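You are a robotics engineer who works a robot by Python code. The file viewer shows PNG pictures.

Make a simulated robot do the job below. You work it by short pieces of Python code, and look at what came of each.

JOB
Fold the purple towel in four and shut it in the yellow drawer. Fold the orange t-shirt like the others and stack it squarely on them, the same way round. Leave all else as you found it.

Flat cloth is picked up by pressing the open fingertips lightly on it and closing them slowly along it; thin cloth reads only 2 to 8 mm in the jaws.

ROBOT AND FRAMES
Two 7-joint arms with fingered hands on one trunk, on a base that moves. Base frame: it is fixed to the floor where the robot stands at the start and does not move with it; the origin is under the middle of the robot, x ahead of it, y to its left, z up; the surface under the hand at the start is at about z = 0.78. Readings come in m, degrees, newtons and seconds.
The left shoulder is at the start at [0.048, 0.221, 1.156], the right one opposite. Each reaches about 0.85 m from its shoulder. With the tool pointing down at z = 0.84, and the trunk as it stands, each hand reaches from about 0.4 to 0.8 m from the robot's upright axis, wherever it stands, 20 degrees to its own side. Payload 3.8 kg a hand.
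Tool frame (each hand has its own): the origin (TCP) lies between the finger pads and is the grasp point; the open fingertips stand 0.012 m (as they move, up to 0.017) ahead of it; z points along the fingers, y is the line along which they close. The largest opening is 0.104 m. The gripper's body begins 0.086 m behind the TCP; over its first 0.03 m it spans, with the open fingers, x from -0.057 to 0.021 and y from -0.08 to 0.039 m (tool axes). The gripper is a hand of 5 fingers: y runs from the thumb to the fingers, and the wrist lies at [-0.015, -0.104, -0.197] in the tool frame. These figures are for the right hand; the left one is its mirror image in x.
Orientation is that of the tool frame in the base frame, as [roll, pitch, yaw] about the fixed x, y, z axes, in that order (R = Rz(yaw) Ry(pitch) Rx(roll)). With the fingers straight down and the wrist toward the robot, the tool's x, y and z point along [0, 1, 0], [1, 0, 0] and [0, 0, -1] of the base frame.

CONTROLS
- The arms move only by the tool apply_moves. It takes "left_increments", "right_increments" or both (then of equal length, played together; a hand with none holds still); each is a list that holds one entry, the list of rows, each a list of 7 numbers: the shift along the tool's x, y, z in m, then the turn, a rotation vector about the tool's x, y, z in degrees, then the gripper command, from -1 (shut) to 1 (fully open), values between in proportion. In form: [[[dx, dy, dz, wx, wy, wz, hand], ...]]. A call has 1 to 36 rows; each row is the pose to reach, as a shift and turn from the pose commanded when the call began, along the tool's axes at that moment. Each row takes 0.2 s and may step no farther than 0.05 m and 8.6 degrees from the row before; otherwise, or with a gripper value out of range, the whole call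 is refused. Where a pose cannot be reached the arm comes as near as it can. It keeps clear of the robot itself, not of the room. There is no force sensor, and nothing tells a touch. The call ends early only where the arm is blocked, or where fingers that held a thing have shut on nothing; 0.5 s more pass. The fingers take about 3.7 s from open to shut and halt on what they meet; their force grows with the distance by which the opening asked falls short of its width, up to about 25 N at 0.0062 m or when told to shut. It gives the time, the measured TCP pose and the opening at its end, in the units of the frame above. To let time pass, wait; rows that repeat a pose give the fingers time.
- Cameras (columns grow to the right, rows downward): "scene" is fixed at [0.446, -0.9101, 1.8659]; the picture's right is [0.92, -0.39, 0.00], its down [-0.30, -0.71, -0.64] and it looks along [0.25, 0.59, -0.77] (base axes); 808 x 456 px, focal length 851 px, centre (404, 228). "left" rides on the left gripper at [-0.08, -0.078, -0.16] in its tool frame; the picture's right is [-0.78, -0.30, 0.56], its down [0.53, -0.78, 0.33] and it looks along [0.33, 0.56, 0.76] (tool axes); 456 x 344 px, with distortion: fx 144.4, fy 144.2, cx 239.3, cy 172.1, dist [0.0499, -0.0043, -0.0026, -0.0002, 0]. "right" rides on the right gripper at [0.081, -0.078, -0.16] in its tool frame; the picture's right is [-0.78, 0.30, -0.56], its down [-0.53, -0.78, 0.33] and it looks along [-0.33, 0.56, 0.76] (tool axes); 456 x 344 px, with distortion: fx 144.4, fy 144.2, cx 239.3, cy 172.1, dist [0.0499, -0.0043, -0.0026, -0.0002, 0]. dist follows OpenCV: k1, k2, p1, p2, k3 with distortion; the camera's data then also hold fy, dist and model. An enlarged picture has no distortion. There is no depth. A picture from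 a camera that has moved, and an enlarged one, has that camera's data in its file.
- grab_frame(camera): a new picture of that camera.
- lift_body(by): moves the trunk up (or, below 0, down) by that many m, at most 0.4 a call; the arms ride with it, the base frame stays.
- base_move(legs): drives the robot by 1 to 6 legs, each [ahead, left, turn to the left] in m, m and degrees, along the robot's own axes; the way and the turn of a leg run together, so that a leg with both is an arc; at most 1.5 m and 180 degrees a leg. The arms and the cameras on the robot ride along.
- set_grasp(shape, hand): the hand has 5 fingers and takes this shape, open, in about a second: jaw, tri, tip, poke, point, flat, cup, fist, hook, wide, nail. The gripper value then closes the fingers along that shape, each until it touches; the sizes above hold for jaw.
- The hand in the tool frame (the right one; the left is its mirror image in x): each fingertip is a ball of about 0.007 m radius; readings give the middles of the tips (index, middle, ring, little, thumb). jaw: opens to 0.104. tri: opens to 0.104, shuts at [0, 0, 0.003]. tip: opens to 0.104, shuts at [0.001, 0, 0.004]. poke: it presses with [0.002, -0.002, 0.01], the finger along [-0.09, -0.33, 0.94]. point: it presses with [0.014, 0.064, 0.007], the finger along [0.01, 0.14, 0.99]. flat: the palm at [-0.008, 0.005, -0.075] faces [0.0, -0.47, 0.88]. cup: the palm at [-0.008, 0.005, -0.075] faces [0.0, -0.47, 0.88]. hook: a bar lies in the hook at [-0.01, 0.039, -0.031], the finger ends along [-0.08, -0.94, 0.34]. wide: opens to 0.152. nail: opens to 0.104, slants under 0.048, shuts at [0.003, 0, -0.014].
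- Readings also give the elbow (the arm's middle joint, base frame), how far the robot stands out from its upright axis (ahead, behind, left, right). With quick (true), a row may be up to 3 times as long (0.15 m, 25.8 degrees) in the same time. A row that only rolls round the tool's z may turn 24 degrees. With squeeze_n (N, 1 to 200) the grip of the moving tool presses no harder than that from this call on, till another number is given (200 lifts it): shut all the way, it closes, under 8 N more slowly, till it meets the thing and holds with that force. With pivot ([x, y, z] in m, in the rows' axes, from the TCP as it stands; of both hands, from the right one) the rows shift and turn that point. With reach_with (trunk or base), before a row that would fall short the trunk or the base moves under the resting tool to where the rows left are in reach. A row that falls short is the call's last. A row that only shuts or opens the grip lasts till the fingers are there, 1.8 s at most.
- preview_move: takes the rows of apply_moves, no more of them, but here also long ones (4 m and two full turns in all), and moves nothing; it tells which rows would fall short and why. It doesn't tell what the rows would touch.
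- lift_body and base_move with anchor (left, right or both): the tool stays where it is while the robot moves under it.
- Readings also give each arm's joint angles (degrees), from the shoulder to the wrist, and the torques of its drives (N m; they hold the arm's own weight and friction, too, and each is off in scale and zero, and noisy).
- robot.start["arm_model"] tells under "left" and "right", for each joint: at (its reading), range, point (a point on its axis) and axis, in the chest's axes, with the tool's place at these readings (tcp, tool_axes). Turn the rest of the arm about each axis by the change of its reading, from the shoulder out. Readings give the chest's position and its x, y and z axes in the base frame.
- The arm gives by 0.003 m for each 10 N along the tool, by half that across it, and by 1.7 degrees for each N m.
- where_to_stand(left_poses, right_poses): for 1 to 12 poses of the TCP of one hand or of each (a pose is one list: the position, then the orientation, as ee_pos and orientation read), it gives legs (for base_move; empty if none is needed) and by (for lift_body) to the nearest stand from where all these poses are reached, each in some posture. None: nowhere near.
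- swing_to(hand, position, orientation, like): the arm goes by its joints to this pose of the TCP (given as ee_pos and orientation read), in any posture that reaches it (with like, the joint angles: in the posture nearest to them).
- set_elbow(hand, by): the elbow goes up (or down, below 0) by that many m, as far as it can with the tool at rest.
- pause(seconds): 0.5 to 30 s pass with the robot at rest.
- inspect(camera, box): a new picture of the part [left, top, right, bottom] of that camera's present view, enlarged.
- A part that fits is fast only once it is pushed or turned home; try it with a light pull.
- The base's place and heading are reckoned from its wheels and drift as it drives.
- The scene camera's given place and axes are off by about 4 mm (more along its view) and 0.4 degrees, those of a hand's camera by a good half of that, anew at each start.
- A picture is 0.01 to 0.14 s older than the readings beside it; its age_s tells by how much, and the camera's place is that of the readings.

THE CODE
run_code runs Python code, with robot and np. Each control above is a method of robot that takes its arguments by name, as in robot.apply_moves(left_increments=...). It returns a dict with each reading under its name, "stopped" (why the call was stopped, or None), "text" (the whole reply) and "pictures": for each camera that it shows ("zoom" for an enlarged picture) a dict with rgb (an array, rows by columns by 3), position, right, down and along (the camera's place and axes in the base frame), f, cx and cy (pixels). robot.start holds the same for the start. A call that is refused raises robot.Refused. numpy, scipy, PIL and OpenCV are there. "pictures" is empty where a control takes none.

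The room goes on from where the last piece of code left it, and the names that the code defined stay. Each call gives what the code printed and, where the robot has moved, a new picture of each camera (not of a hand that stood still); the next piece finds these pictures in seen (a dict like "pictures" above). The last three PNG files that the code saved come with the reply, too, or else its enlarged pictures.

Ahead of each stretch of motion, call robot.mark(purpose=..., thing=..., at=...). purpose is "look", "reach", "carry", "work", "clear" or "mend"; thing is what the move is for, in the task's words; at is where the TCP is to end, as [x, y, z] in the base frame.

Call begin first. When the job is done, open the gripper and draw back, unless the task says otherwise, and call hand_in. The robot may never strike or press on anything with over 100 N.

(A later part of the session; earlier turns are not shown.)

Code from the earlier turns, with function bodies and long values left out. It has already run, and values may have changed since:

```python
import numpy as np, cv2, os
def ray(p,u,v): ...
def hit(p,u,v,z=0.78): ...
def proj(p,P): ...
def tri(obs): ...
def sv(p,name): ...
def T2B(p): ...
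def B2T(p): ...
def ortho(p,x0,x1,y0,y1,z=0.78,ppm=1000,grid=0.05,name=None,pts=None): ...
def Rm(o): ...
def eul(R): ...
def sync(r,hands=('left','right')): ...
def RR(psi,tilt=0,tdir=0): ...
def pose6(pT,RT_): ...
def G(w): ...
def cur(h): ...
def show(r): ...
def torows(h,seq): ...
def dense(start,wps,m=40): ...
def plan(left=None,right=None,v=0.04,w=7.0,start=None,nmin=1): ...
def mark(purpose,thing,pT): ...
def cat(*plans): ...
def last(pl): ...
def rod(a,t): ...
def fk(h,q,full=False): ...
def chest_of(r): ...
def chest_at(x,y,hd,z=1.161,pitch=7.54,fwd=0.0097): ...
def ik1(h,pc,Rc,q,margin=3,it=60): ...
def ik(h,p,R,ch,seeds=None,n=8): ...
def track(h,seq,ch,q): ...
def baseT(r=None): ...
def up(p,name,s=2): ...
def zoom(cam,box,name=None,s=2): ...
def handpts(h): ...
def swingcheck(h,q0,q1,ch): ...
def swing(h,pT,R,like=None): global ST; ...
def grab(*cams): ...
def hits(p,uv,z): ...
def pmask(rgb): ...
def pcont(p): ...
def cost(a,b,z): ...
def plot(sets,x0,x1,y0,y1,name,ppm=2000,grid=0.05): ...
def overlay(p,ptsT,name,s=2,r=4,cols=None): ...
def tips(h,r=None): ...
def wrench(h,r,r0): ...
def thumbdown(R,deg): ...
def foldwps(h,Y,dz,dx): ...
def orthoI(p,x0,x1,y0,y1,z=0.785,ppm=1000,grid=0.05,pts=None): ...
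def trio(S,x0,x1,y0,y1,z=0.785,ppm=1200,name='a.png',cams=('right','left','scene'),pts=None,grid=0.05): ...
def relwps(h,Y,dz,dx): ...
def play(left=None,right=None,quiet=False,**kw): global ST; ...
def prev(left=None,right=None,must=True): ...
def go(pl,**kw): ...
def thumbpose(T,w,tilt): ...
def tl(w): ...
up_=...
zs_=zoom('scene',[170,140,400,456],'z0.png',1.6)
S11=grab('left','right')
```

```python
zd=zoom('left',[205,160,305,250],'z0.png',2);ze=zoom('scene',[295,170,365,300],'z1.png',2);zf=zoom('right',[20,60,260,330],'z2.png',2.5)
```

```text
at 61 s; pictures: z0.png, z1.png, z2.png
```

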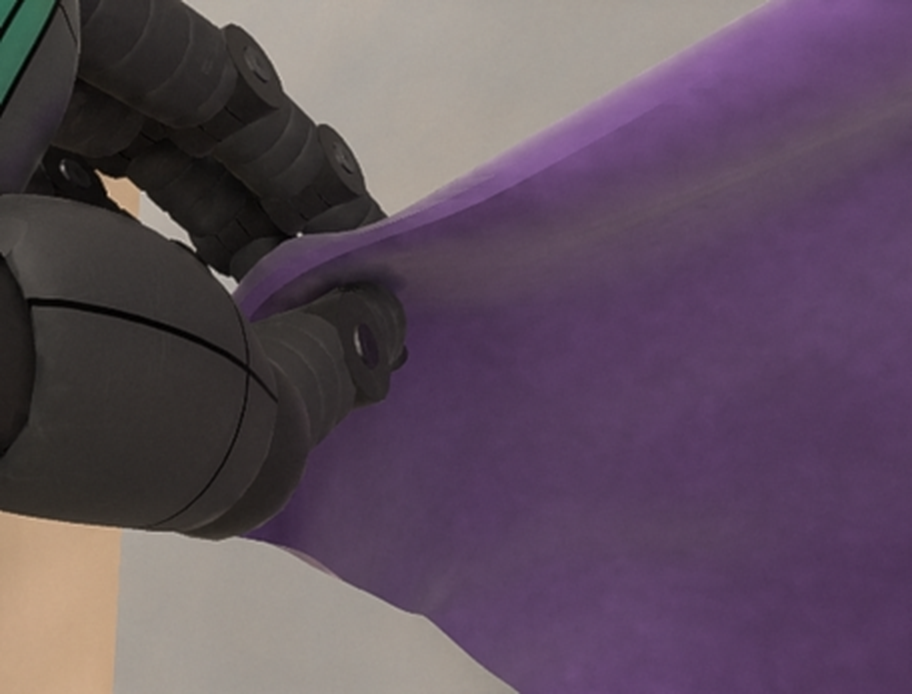

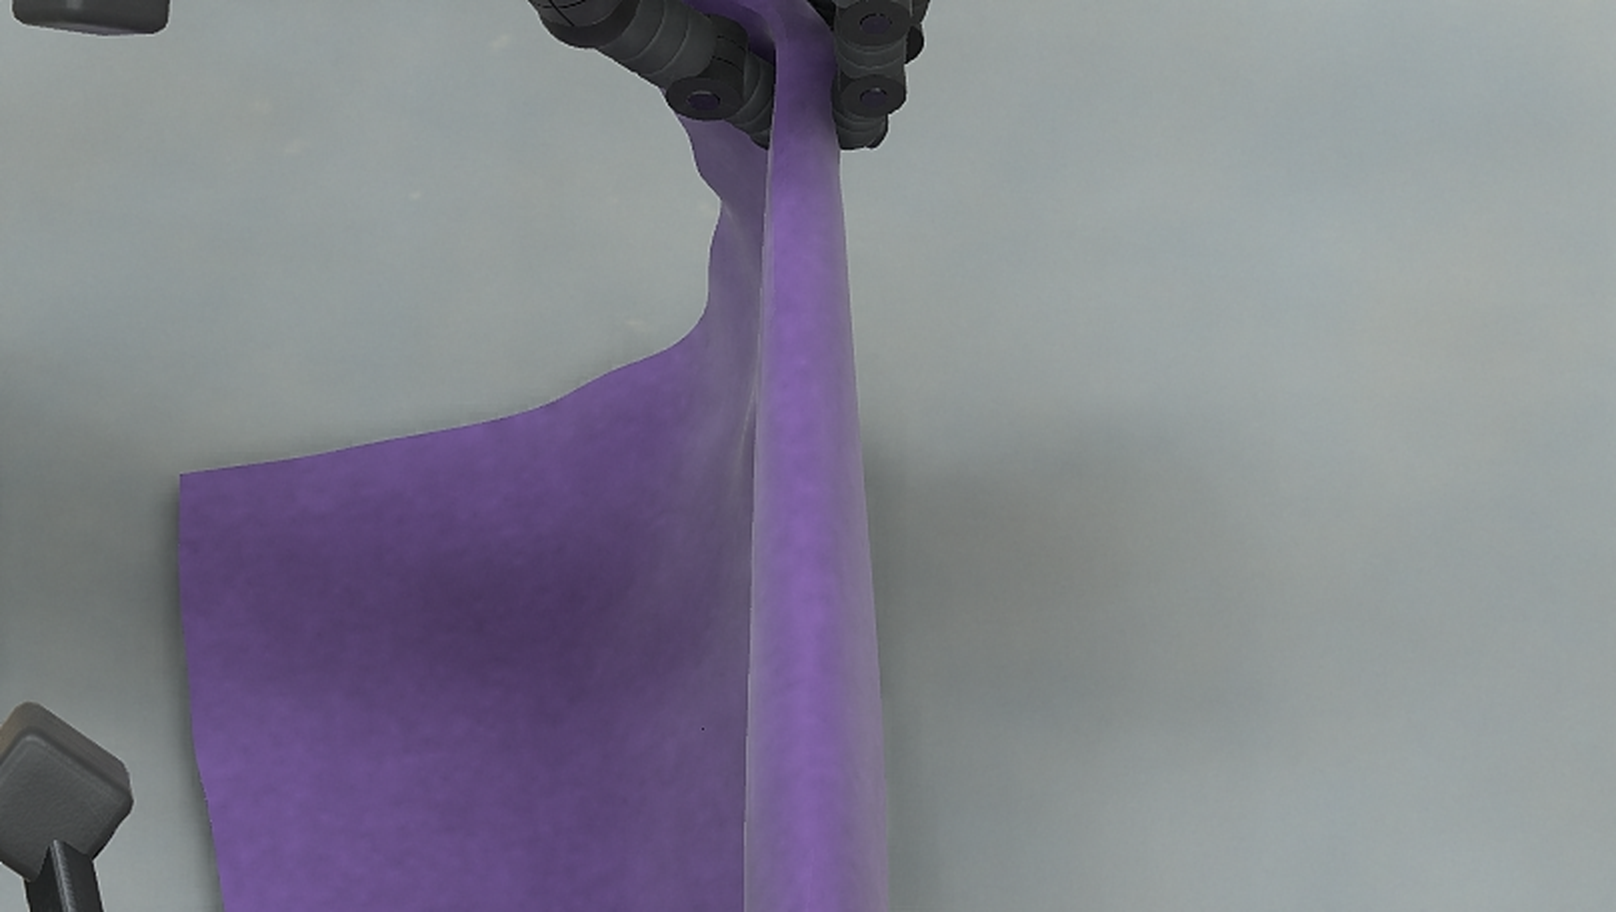

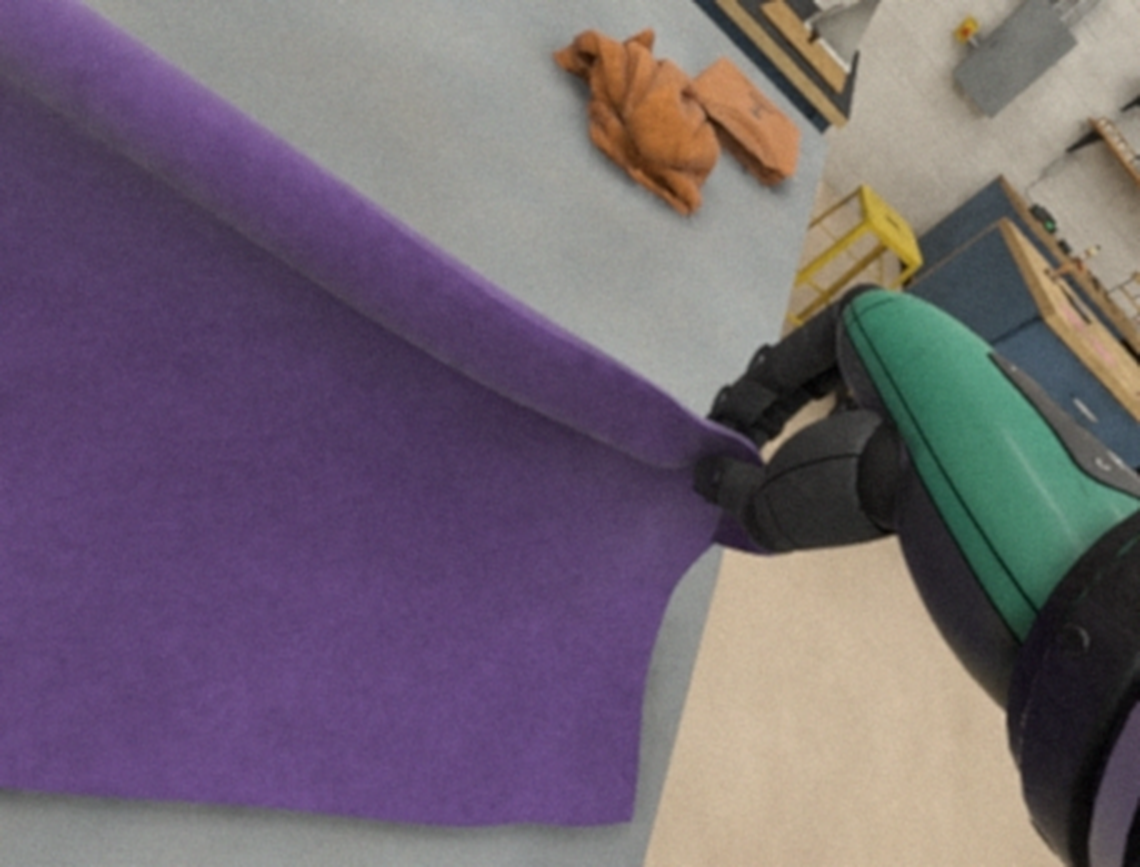

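```python
mark('mend','purple towel',[0.795,-0.128,0.82])
pl=plan(left=[(np.array([0.715,0.226,0.872]),RR(9,10,9),-1),(np.array([0.752,0.231,0.815]),RR(10,5,10),-1)],right=[(np.array([0.755,-0.135,0.872]),RR(9,12,9),-1),(np.array([0.80,-0.128,0.82]),RR(10,10,10),-1)],v=0.03)
for h in pl:
    p,R,_=pl[h][-1];pl[h]+=[(p,R,G(0.015)),(p,R,G(0.025)),(p+[0,0,0.003],R,G(0.03)),(p+[0,0,0.008],R,G(0.04))]
e=last(pl)
pl=cat(pl,plan(start=e,left=[(e['left'][0]+[-0.015,0,0.035],e['left'][1],G(0.055)),(np.array([0.66,0.22,0.85]),RR(11,2,11),G(0.066))],right=[(e['right'][0]+[-0.015,0,0.035],e['right'][1],G(0.055)),(np.array([0.735,-0.15,0.854]),RR(11,2,11),G(0.066))],v=0.03,nmin=6))
r=go(pl)
S12=grab();trio(S12,0.46,0.90,-0.26,0.32,z=0.788,ppm=1300)
```

```text
[17 rows] every row is in reach
t=65.5 stopped=None base=[0.0644, 0.0063, -23.4] chest=[0.0686, 0.0047, 1.1615]
 left: T[0.6595 0.2198 0.8499] err[-0.5 -0.2 -0.1] y[0.98 0.2  0.04] z[ 0.04  0.01 -1.  ] w=0.0661 q=[36, 18, -21, 96, 6, -83, 33] tq=[14.0, 1.22, 3.61, 6.08, -0.51, 0.8, 0.05]
 right: T[ 0.7351 -0.1495  0.8549] err[0.1 0.5 0.9] y[0.98 0.19 0.04] z[ 0.04  0.01 -1.  ] w=0.0642 q=[52, 18, -26, 71, 27, -68, 7] tq=[13.65, 1.56, 3.21, 7.36, -0.05, 0.73, 0.17]
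at 66 s; pictures: scene, right, left, a.png
```

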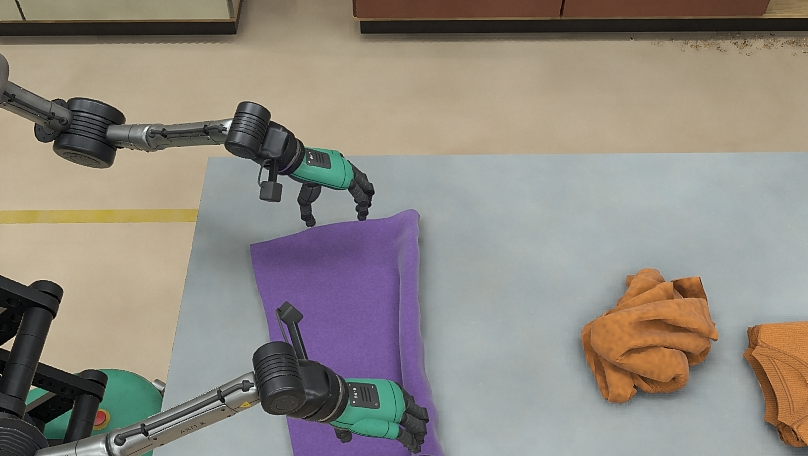

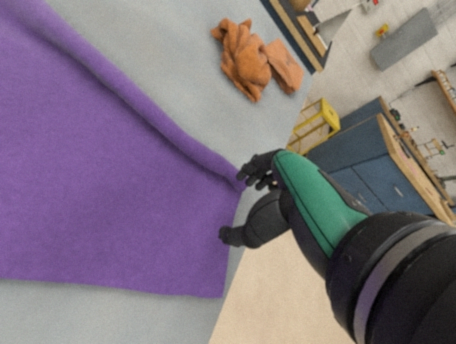

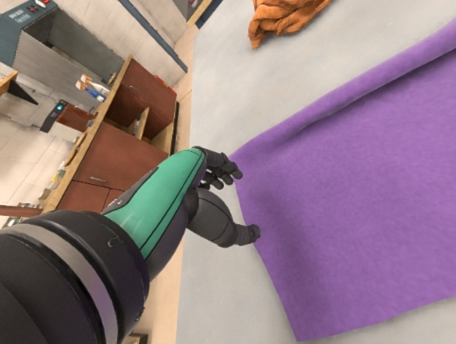

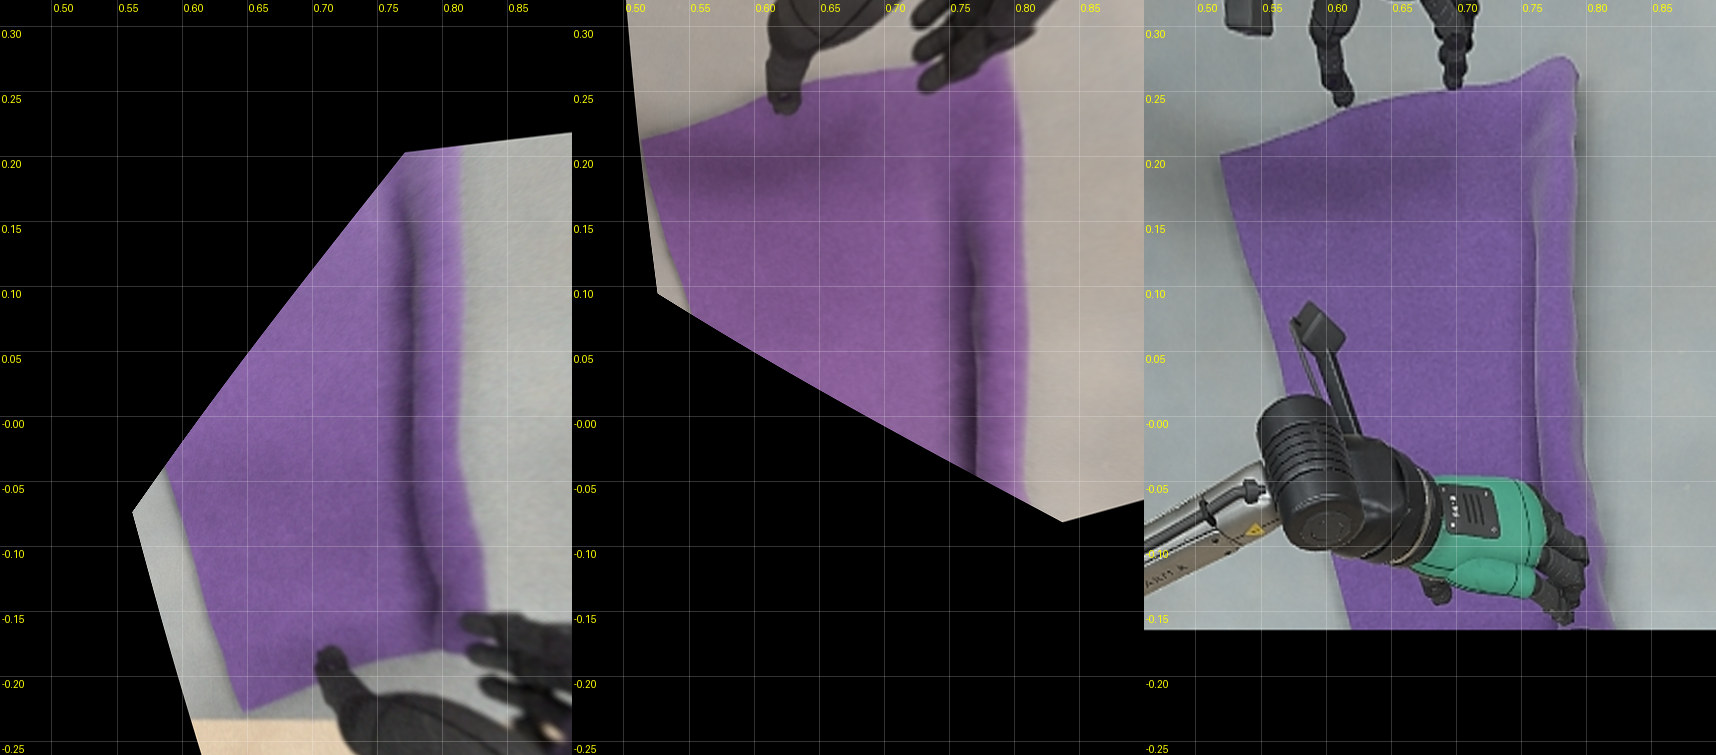

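```python
zd=zoom('right',[170,120,270,220],'z0.png',2);ze=zoom('scene',[360,190,460,456],'z1.png',2);zf=zoom('left',[210,90,350,200],'z2.png',2)
```

```text
at 66 s; pictures: z0.png, z1.png, z2.png
```

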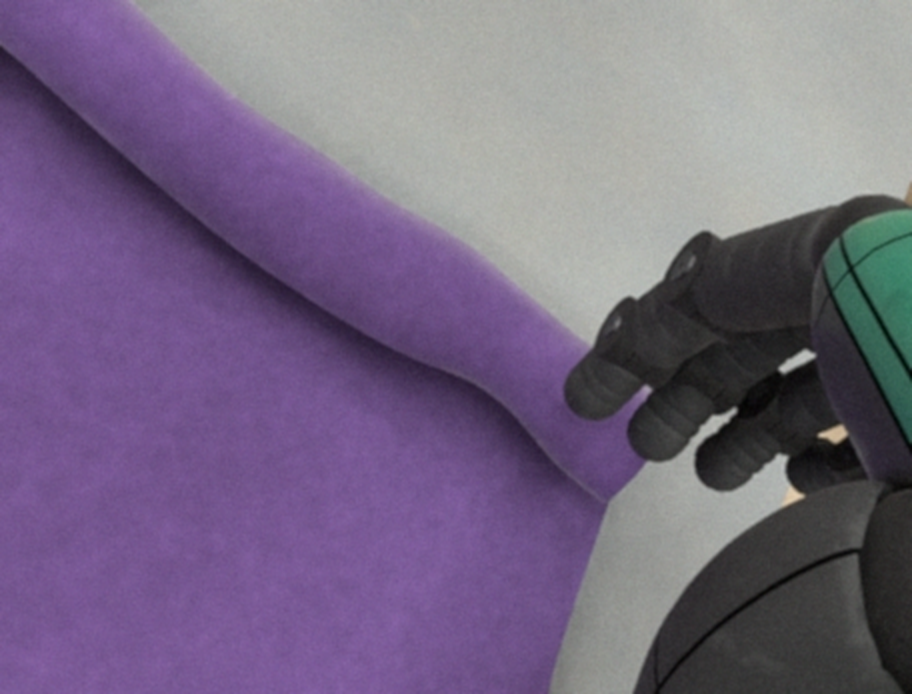

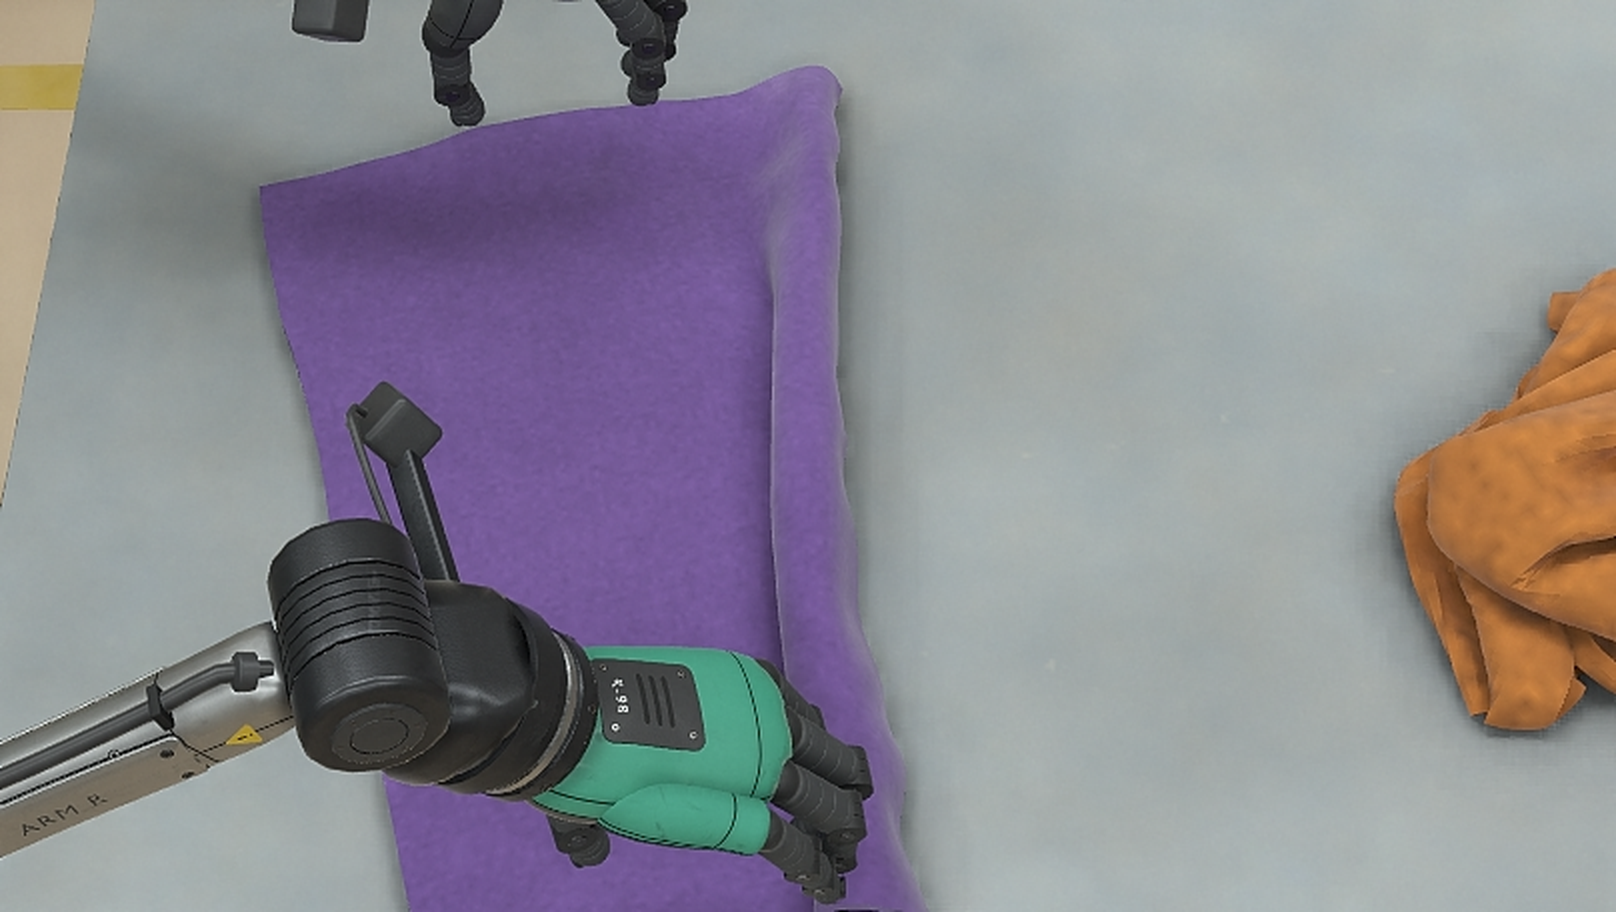

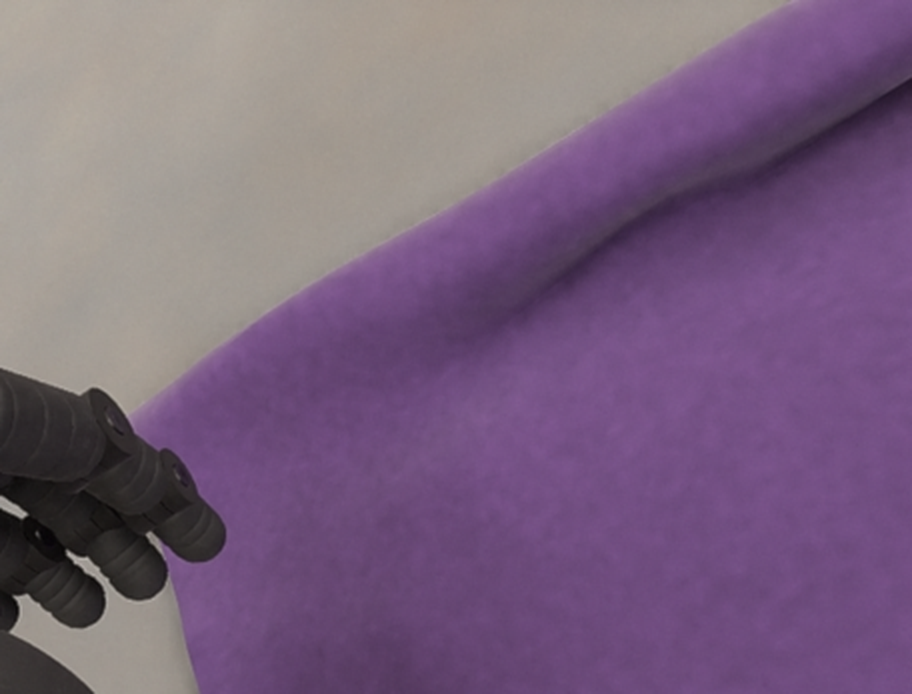

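```python
ZC={'left':0.7935,'right':0.798}
def pinch_rows(c,psi,w,z,n=None,hold=2):
    n=n or int(w/0.0045)
    s=[(np.r_[c[:2],z],thumbdown(RR(psi),1.5+1.5*(i+1)/n),G(w*(1-(i+1)/n))) for i in range(n)]
    return s+[s[-1]]*hold
def down_rows(c,psi,w,z,zs=(0.014,0.007,0.002,0.0)):
    return [(np.r_[c[:2],z+d],thumbdown(RR(psi),1.5),G(w)) for d in zs]
cL=np.array([0.568,0.186]);cR=np.array([0.680,-0.168]);w=0.06
mark('mend','purple towel',np.r_[cR,0.798])
pl=plan(left=[(np.r_[cL,ZC['left']+0.025],thumbdown(RR(17),1.5),G(w))],right=[(np.r_[cR,ZC['right']+0.025],thumbdown(RR(17),1.5),G(w))])
pl=cat(pl,dict(left=down_rows(cL,17,w,ZC['left']),right=down_rows(cR,17,w,ZC['right'])))
r=go(pl)
zr=zoom('right',[180,140,295,260],'z1.png',1.5);zl=zoom('left',[180,140,295,260],'z2.png',1.5)
```

```text
[8 rows] every row is in reach
t=67.6 stopped=None base=[0.0644, 0.0063, -23.4] chest=[0.0678, 0.005, 1.1612]
 left: T[0.5678 0.1854 0.7963] err[-0.2 -0.6  2.8] y[0.96 0.29 0.03] z[ 0.03  0.01 -1.  ] w=0.06 q=[21, 18, -26, 111, -5, -87, 46] tq=[8.45, 0.21, 2.41, 4.93, -0.43, 0.29, 0.0]
 right: T[ 0.6805 -0.1671  0.8013] err[0.5 0.9 3.3] y[0.96 0.29 0.03] z[ 0.03  0.01 -1.  ] w=0.0597 q=[40, 24, -24, 82, 32, -65, 1] tq=[10.11, 2.69, 2.77, 5.63, -0.05, 0.23, 0.19]
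at 68 s; pictures: scene, right, left, z1.png, z2.png
```

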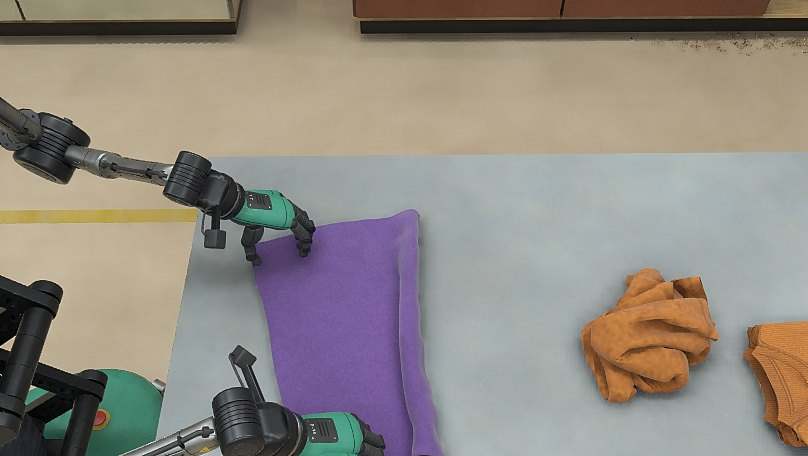

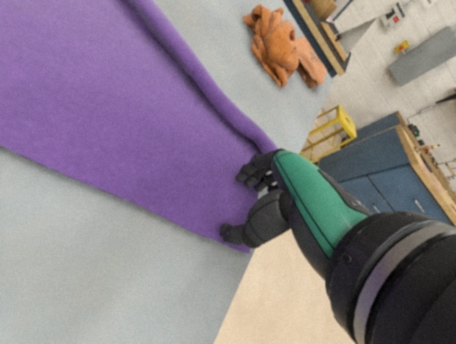

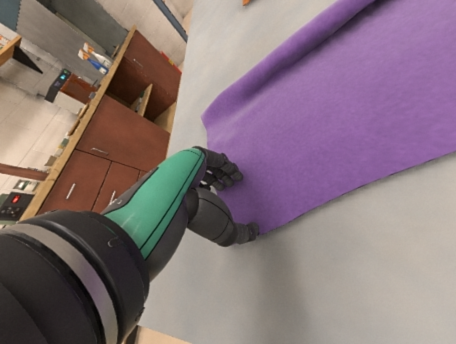

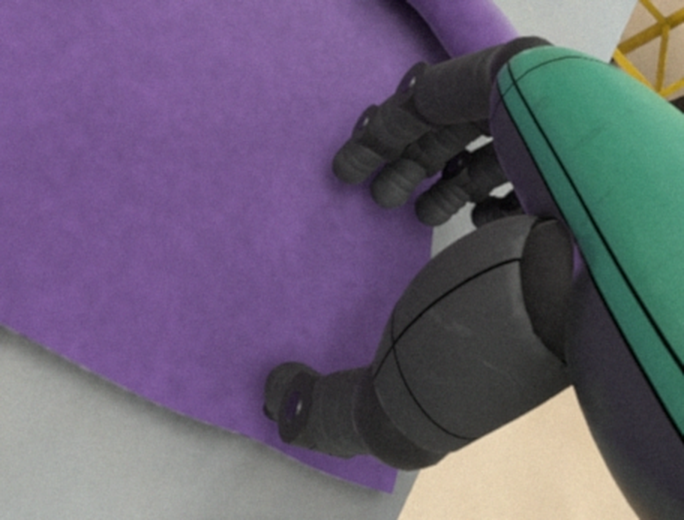

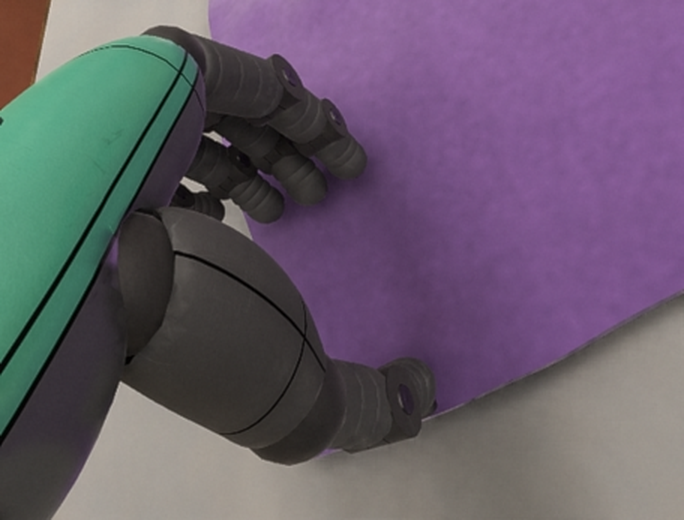

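```python
r=play(left=pinch_rows(cL,17,w,ZC['left']),right=pinch_rows(cR,17,w,ZC['right']))
assert r['left_gripper_width']>0.004 and r['right_gripper_width']>0.004
mark('mend','purple towel',[0.77,-0.136,1.075])
pl=plan(left=[(np.array([0.63,0.20,0.88]),RR(12,5,12),-1),(np.array([0.765,0.235,1.07]),RR(0,15,0),-1)],right=[(np.array([0.715,-0.161,0.885]),RR(12,5,12),-1),(np.array([0.77,-0.136,1.075]),RR(0,15,0),-1)],v=0.035)
r=go(pl)
```

```text
t=71.1 stopped=None base=[0.0644, 0.0063, -23.4] chest=[0.068, 0.0049, 1.1611]
 left: T[0.5678 0.185  0.7958] err[-0.2 -1.   2.3] y[0.95 0.29 0.05] z[ 0.05  0.01 -1.  ] w=0.0103 q=[20, 19, -27, 111, -6, -85, 46] tq=[7.58, 0.6, 2.28, 5.12, -0.34, 0.13, 0.01]
 right: T[ 0.6804 -0.167   0.8017] err[0.4 1.  3.7] y[0.95 0.3  0.06] z[ 0.06  0.02 -1.  ] w=0.0103 q=[38, 24, -23, 83, 32, -63, 1] tq=[9.21, 3.44, 2.96, 5.54, -0.23, 0.02, 0.14]
[12 rows] every row is in reach
t=73.9 stopped=None base=[0.0644, 0.0063, -23.4] chest=[0.0694, 0.0046, 1.1607]
 left: T[0.7651 0.2353 1.0702] err[0.1 0.3 0.2] y[0.97 0.   0.26] z[ 0.26 -0.   -0.97] w=0.0023 q=[67, 16, -18, 79, 17, -82, 15] tq=[17.92, 0.44, 3.22, 6.14, -0.57, 1.24, 0.13]
 right: T[ 0.7693 -0.1358  1.0763] err[-0.7  0.2  1.3] y[0.96 0.01 0.26] z[ 0.26 -0.   -0.97] w=0.0061 q=[71, 14, -25, 76, 18, -81, 20] tq=[14.12, 0.91, 3.3, 6.91, -0.52, 1.04, 0.19]
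at 74 s; pictures: scene, right, left
```

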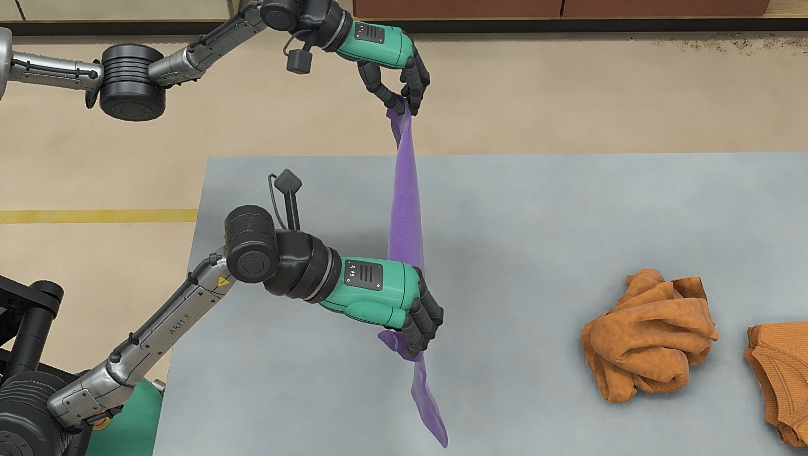

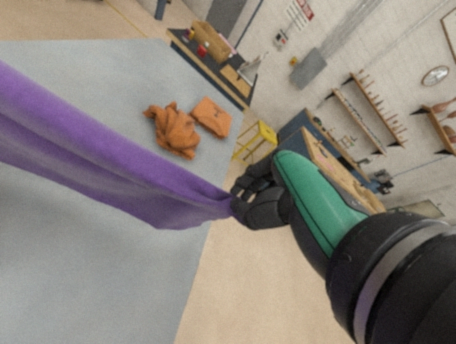

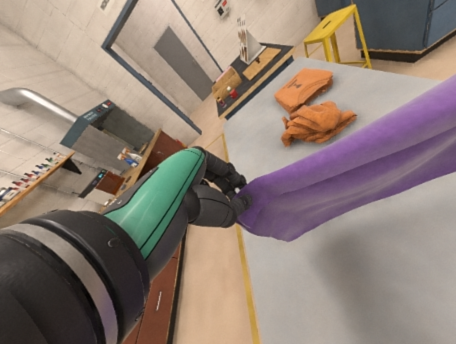

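```python
zd=zoom('right',[20,110,260,270],'z0.png',2);ze=zoom('scene',[370,320,470,456],'z1.png',1.3);zf=zoom('left',[225,110,456,270],'z2.png',2)
```

```text
at 77 s; pictures: z0.png, z1.png, z2.png
```

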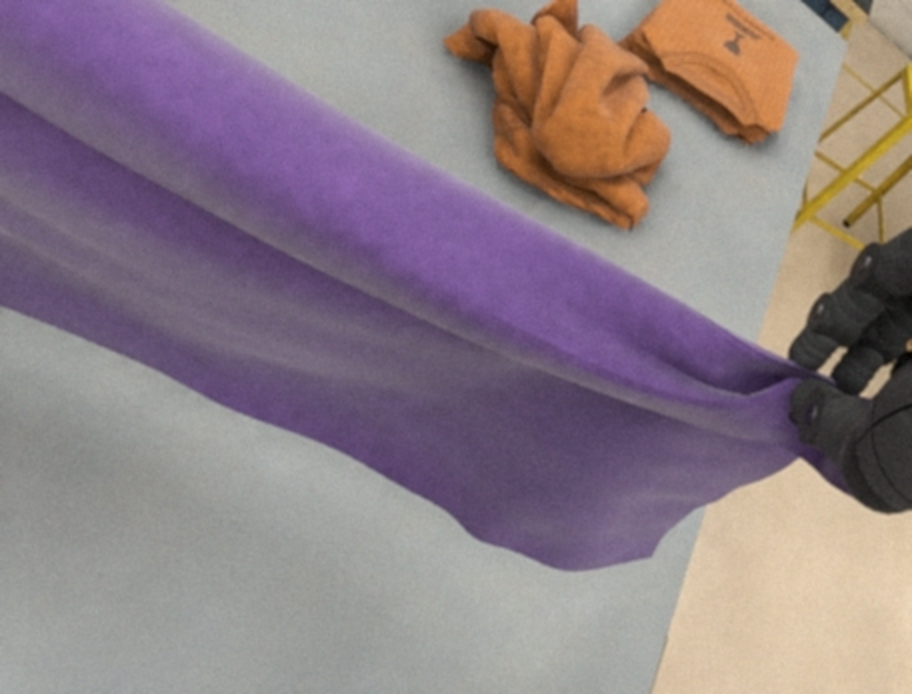

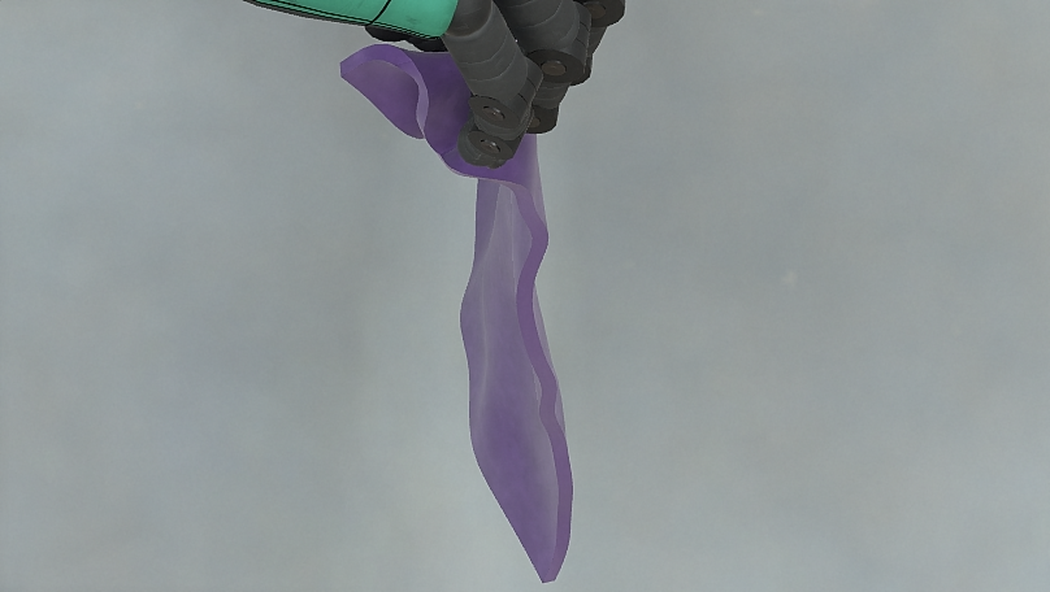

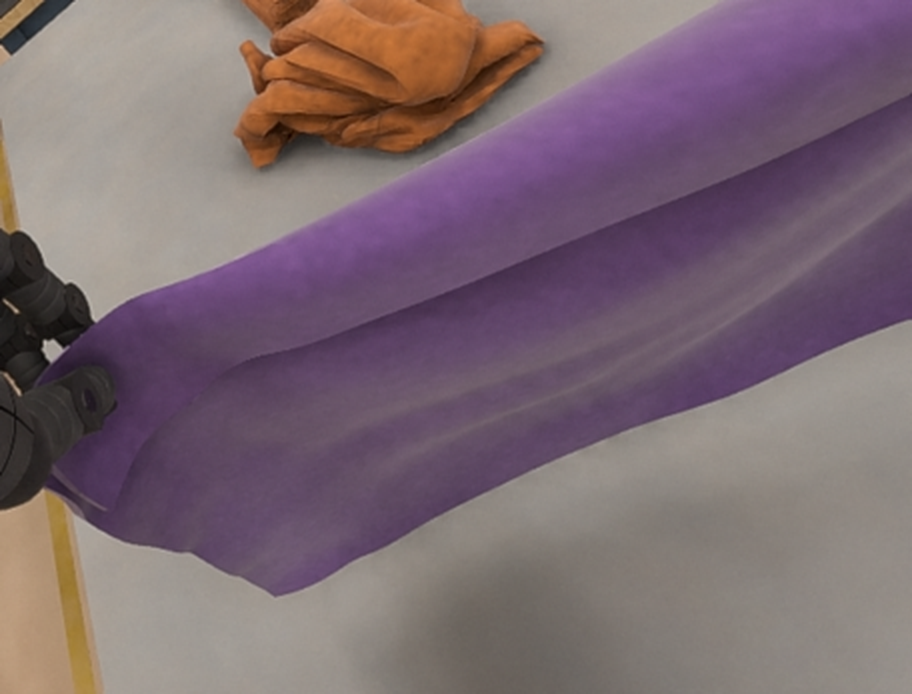

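```python
X,e=tri([(ze,548/1.3,580/1.3),(zd,655/2,555/2)]);print(B2T(X).round(3),e)
mark('mend','purple towel',[0.53,-0.136,0.815])
pl=plan(left=[(np.array([0.745,0.235,1.015]),RR(0,12,0),-1),(np.array([0.63,0.235,0.91]),RR(0,8,0),-1),(np.array([0.522,0.235,0.812]),RR(0,0,0),-1)],right=[(np.array([0.75,-0.136,1.02]),RR(0,12,0),-1),(np.array([0.635,-0.136,0.915]),RR(0,8,0),-1),(np.array([0.527,-0.136,0.817]),RR(0,0,0),-1)],v=0.03)
for h in pl:
    p,R,_=pl[h][-1];pl[h]+=[(p,R,G(0.015)),(p,R,G(0.025)),(p+[0,0,0.003],R,G(0.03)),(p+[0,0,0.008],R,G(0.04))]
e=last(pl)
pl=cat(pl,plan(start=e,left=[(e['left'][0]+[0.01,0,0.04],e['left'][1],G(0.055)),(np.array([0.62,0.232,0.86]),RR(0,2,0),G(0.066))],right=[(e['right'][0]+[0.01,0,0.04],e['right'][1],G(0.055)),(np.array([0.625,-0.136,0.864]),RR(0,2,0),G(0.066))],v=0.03,nmin=6))
r=go(pl)
S12=grab();trio(S12,0.44,0.86,-0.26,0.32,z=0.788,ppm=1300)
```

```text
[ 0.793 -0.186  0.841] [0.0020182498276579094, 0.00201824982765788]
[24 rows] every row is in reach
t=83.5 stopped=None base=[0.0644, 0.0063, -23.4] chest=[0.0685, 0.0047, 1.1609]
 left: T[0.6193 0.2317 0.8605] err[-0.7 -0.3  0.5] y[ 1.   -0.    0.03] z[ 0.03 -0.   -1.  ] w=0.0661 q=[30, 24, -17, 107, 17, -83, 22] tq=[11.65, 3.01, 4.12, 6.27, -0.55, 1.06, 0.15]
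 right: T[ 0.6247 -0.1353  0.8652] err[-0.3  0.7  1.2] y[1.   0.   0.03] z[ 0.03  0.   -1.  ] w=0.0665 q=[35, 24, -25, 105, 16, -84, 28] tq=[10.34, 2.12, 3.5, 6.42, -0.66, 0.79, 0.22]
at 83 s; pictures: scene, right, left, a.png
```

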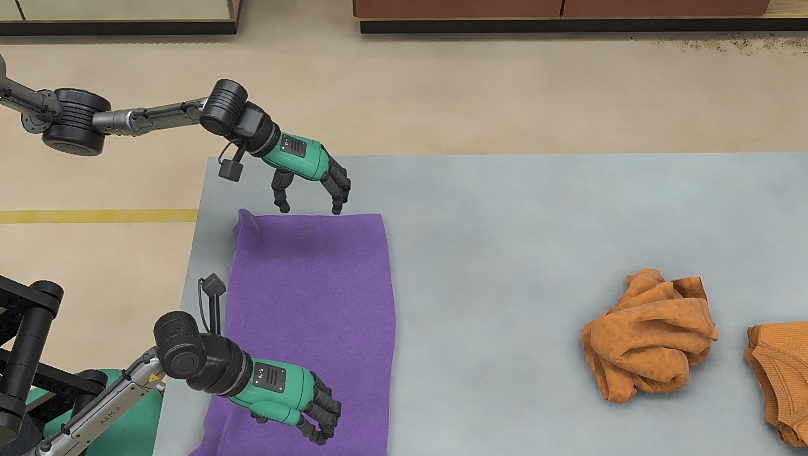

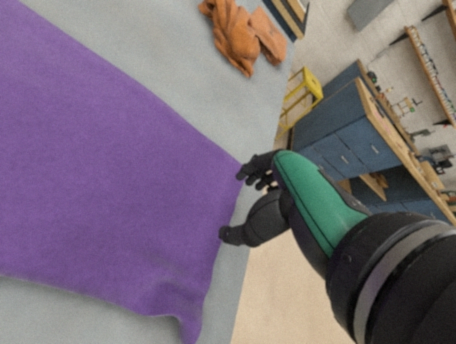

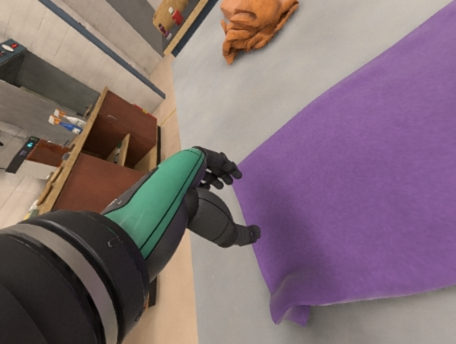

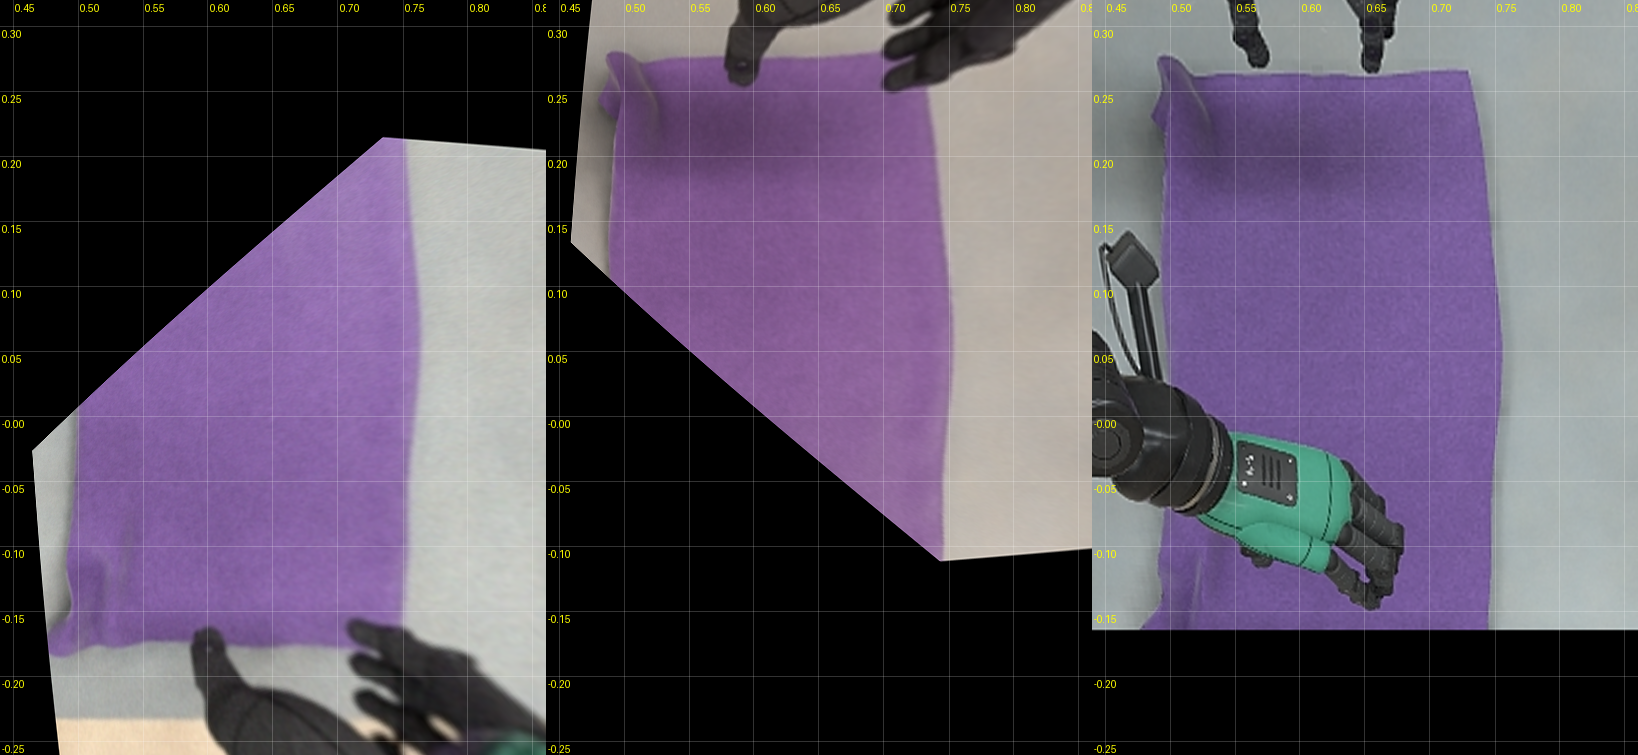

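```python
cL=np.array([0.587,0.236]);cR=np.array([0.604,-0.135]);w=0.066
mark('reach','purple towel',np.r_[cR,0.798])
pl=plan(left=[(np.r_[cL,ZC['left']+0.025],thumbdown(RR(2),1.5),G(w))],right=[(np.r_[cR,ZC['right']+0.025],thumbdown(RR(2),1.5),G(w))])
pl=cat(pl,dict(left=down_rows(cL,2,w,ZC['left']),right=down_rows(cR,2,w,ZC['right'])),dict(left=pinch_rows(cL,2,w,ZC['left']),right=pinch_rows(cR,2,w,ZC['right'])))
r=go(pl)
assert r['left_gripper_width']>0.004 and r['right_gripper_width']>0.004
mark('work','purple towel',[0.67,-0.135,0.97])
pl=plan(left=[(np.array([0.595,0.236,0.89]),RR(1,5,0),-1),(np.array([0.665,0.236,0.965]),RR(0,10,0),-1)],right=[(np.array([0.608,-0.135,0.895]),RR(1,5,0),-1),(np.array([0.672,-0.135,0.97]),RR(0,10,0),-1)],v=0.03)
r=go(pl)
zd=zoom('right',[20,110,260,270],'z0.png',2);ze=zoom('scene',[290,330,390,456],'z1.png',1.3);zf=zoom('left',[225,110,456,270],'z2.png',2)
```

```text
[22 rows] every row is in reach
t=88.4 stopped=None base=[0.0644, 0.0063, -23.4] chest=[0.0681, 0.0052, 1.1609]
 left: T[0.5859 0.2359 0.7954] err[-1.1 -0.1  1.9] y[1.   0.04 0.06] z[ 0.06 -0.   -1.  ] w=0.0133 q=[18, 25, -17, 110, 11, -74, 27] tq=[8.14, 2.95, 2.83, 5.24, -0.27, 0.47, 0.06]
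 right: T[ 0.6043 -0.1334  0.8012] err[0.3 1.6 3.2] y[1.   0.04 0.06] z[ 0.06  0.01 -1.  ] w=0.0095 q=[26, 26, -26, 105, 14, -73, 29] tq=[7.43, 2.85, 2.8, 4.92, -0.52, -0.09, 0.1]
[9 rows] every row is in reach
t=90.7 stopped=None base=[0.0644, 0.0063, -23.4] chest=[0.0689, 0.0046, 1.1613]
 left: T[0.6649 0.2361 0.9652] err[-0.1  0.1  0.2] y[0.99 0.   0.17] z[ 0.17 -0.01 -0.99] w=0.0106 q=[42, 23, -16, 105, 18, -87, 20] tq=[13.5, 2.81, 4.13, 5.81, -0.65, 1.22, 0.15]
 right: T[ 0.6719 -0.1348  0.9704] err[-0.1  0.2  0.4] y[0.98 0.01 0.18] z[ 0.18  0.   -0.98] w=0.0053 q=[48, 22, -24, 102, 17, -86, 26] tq=[11.7, 1.61, 3.8, 6.77, -0.71, 0.97, 0.24]
at 92 s; pictures: scene, right, left, z0.png, z1.png, z2.png
```

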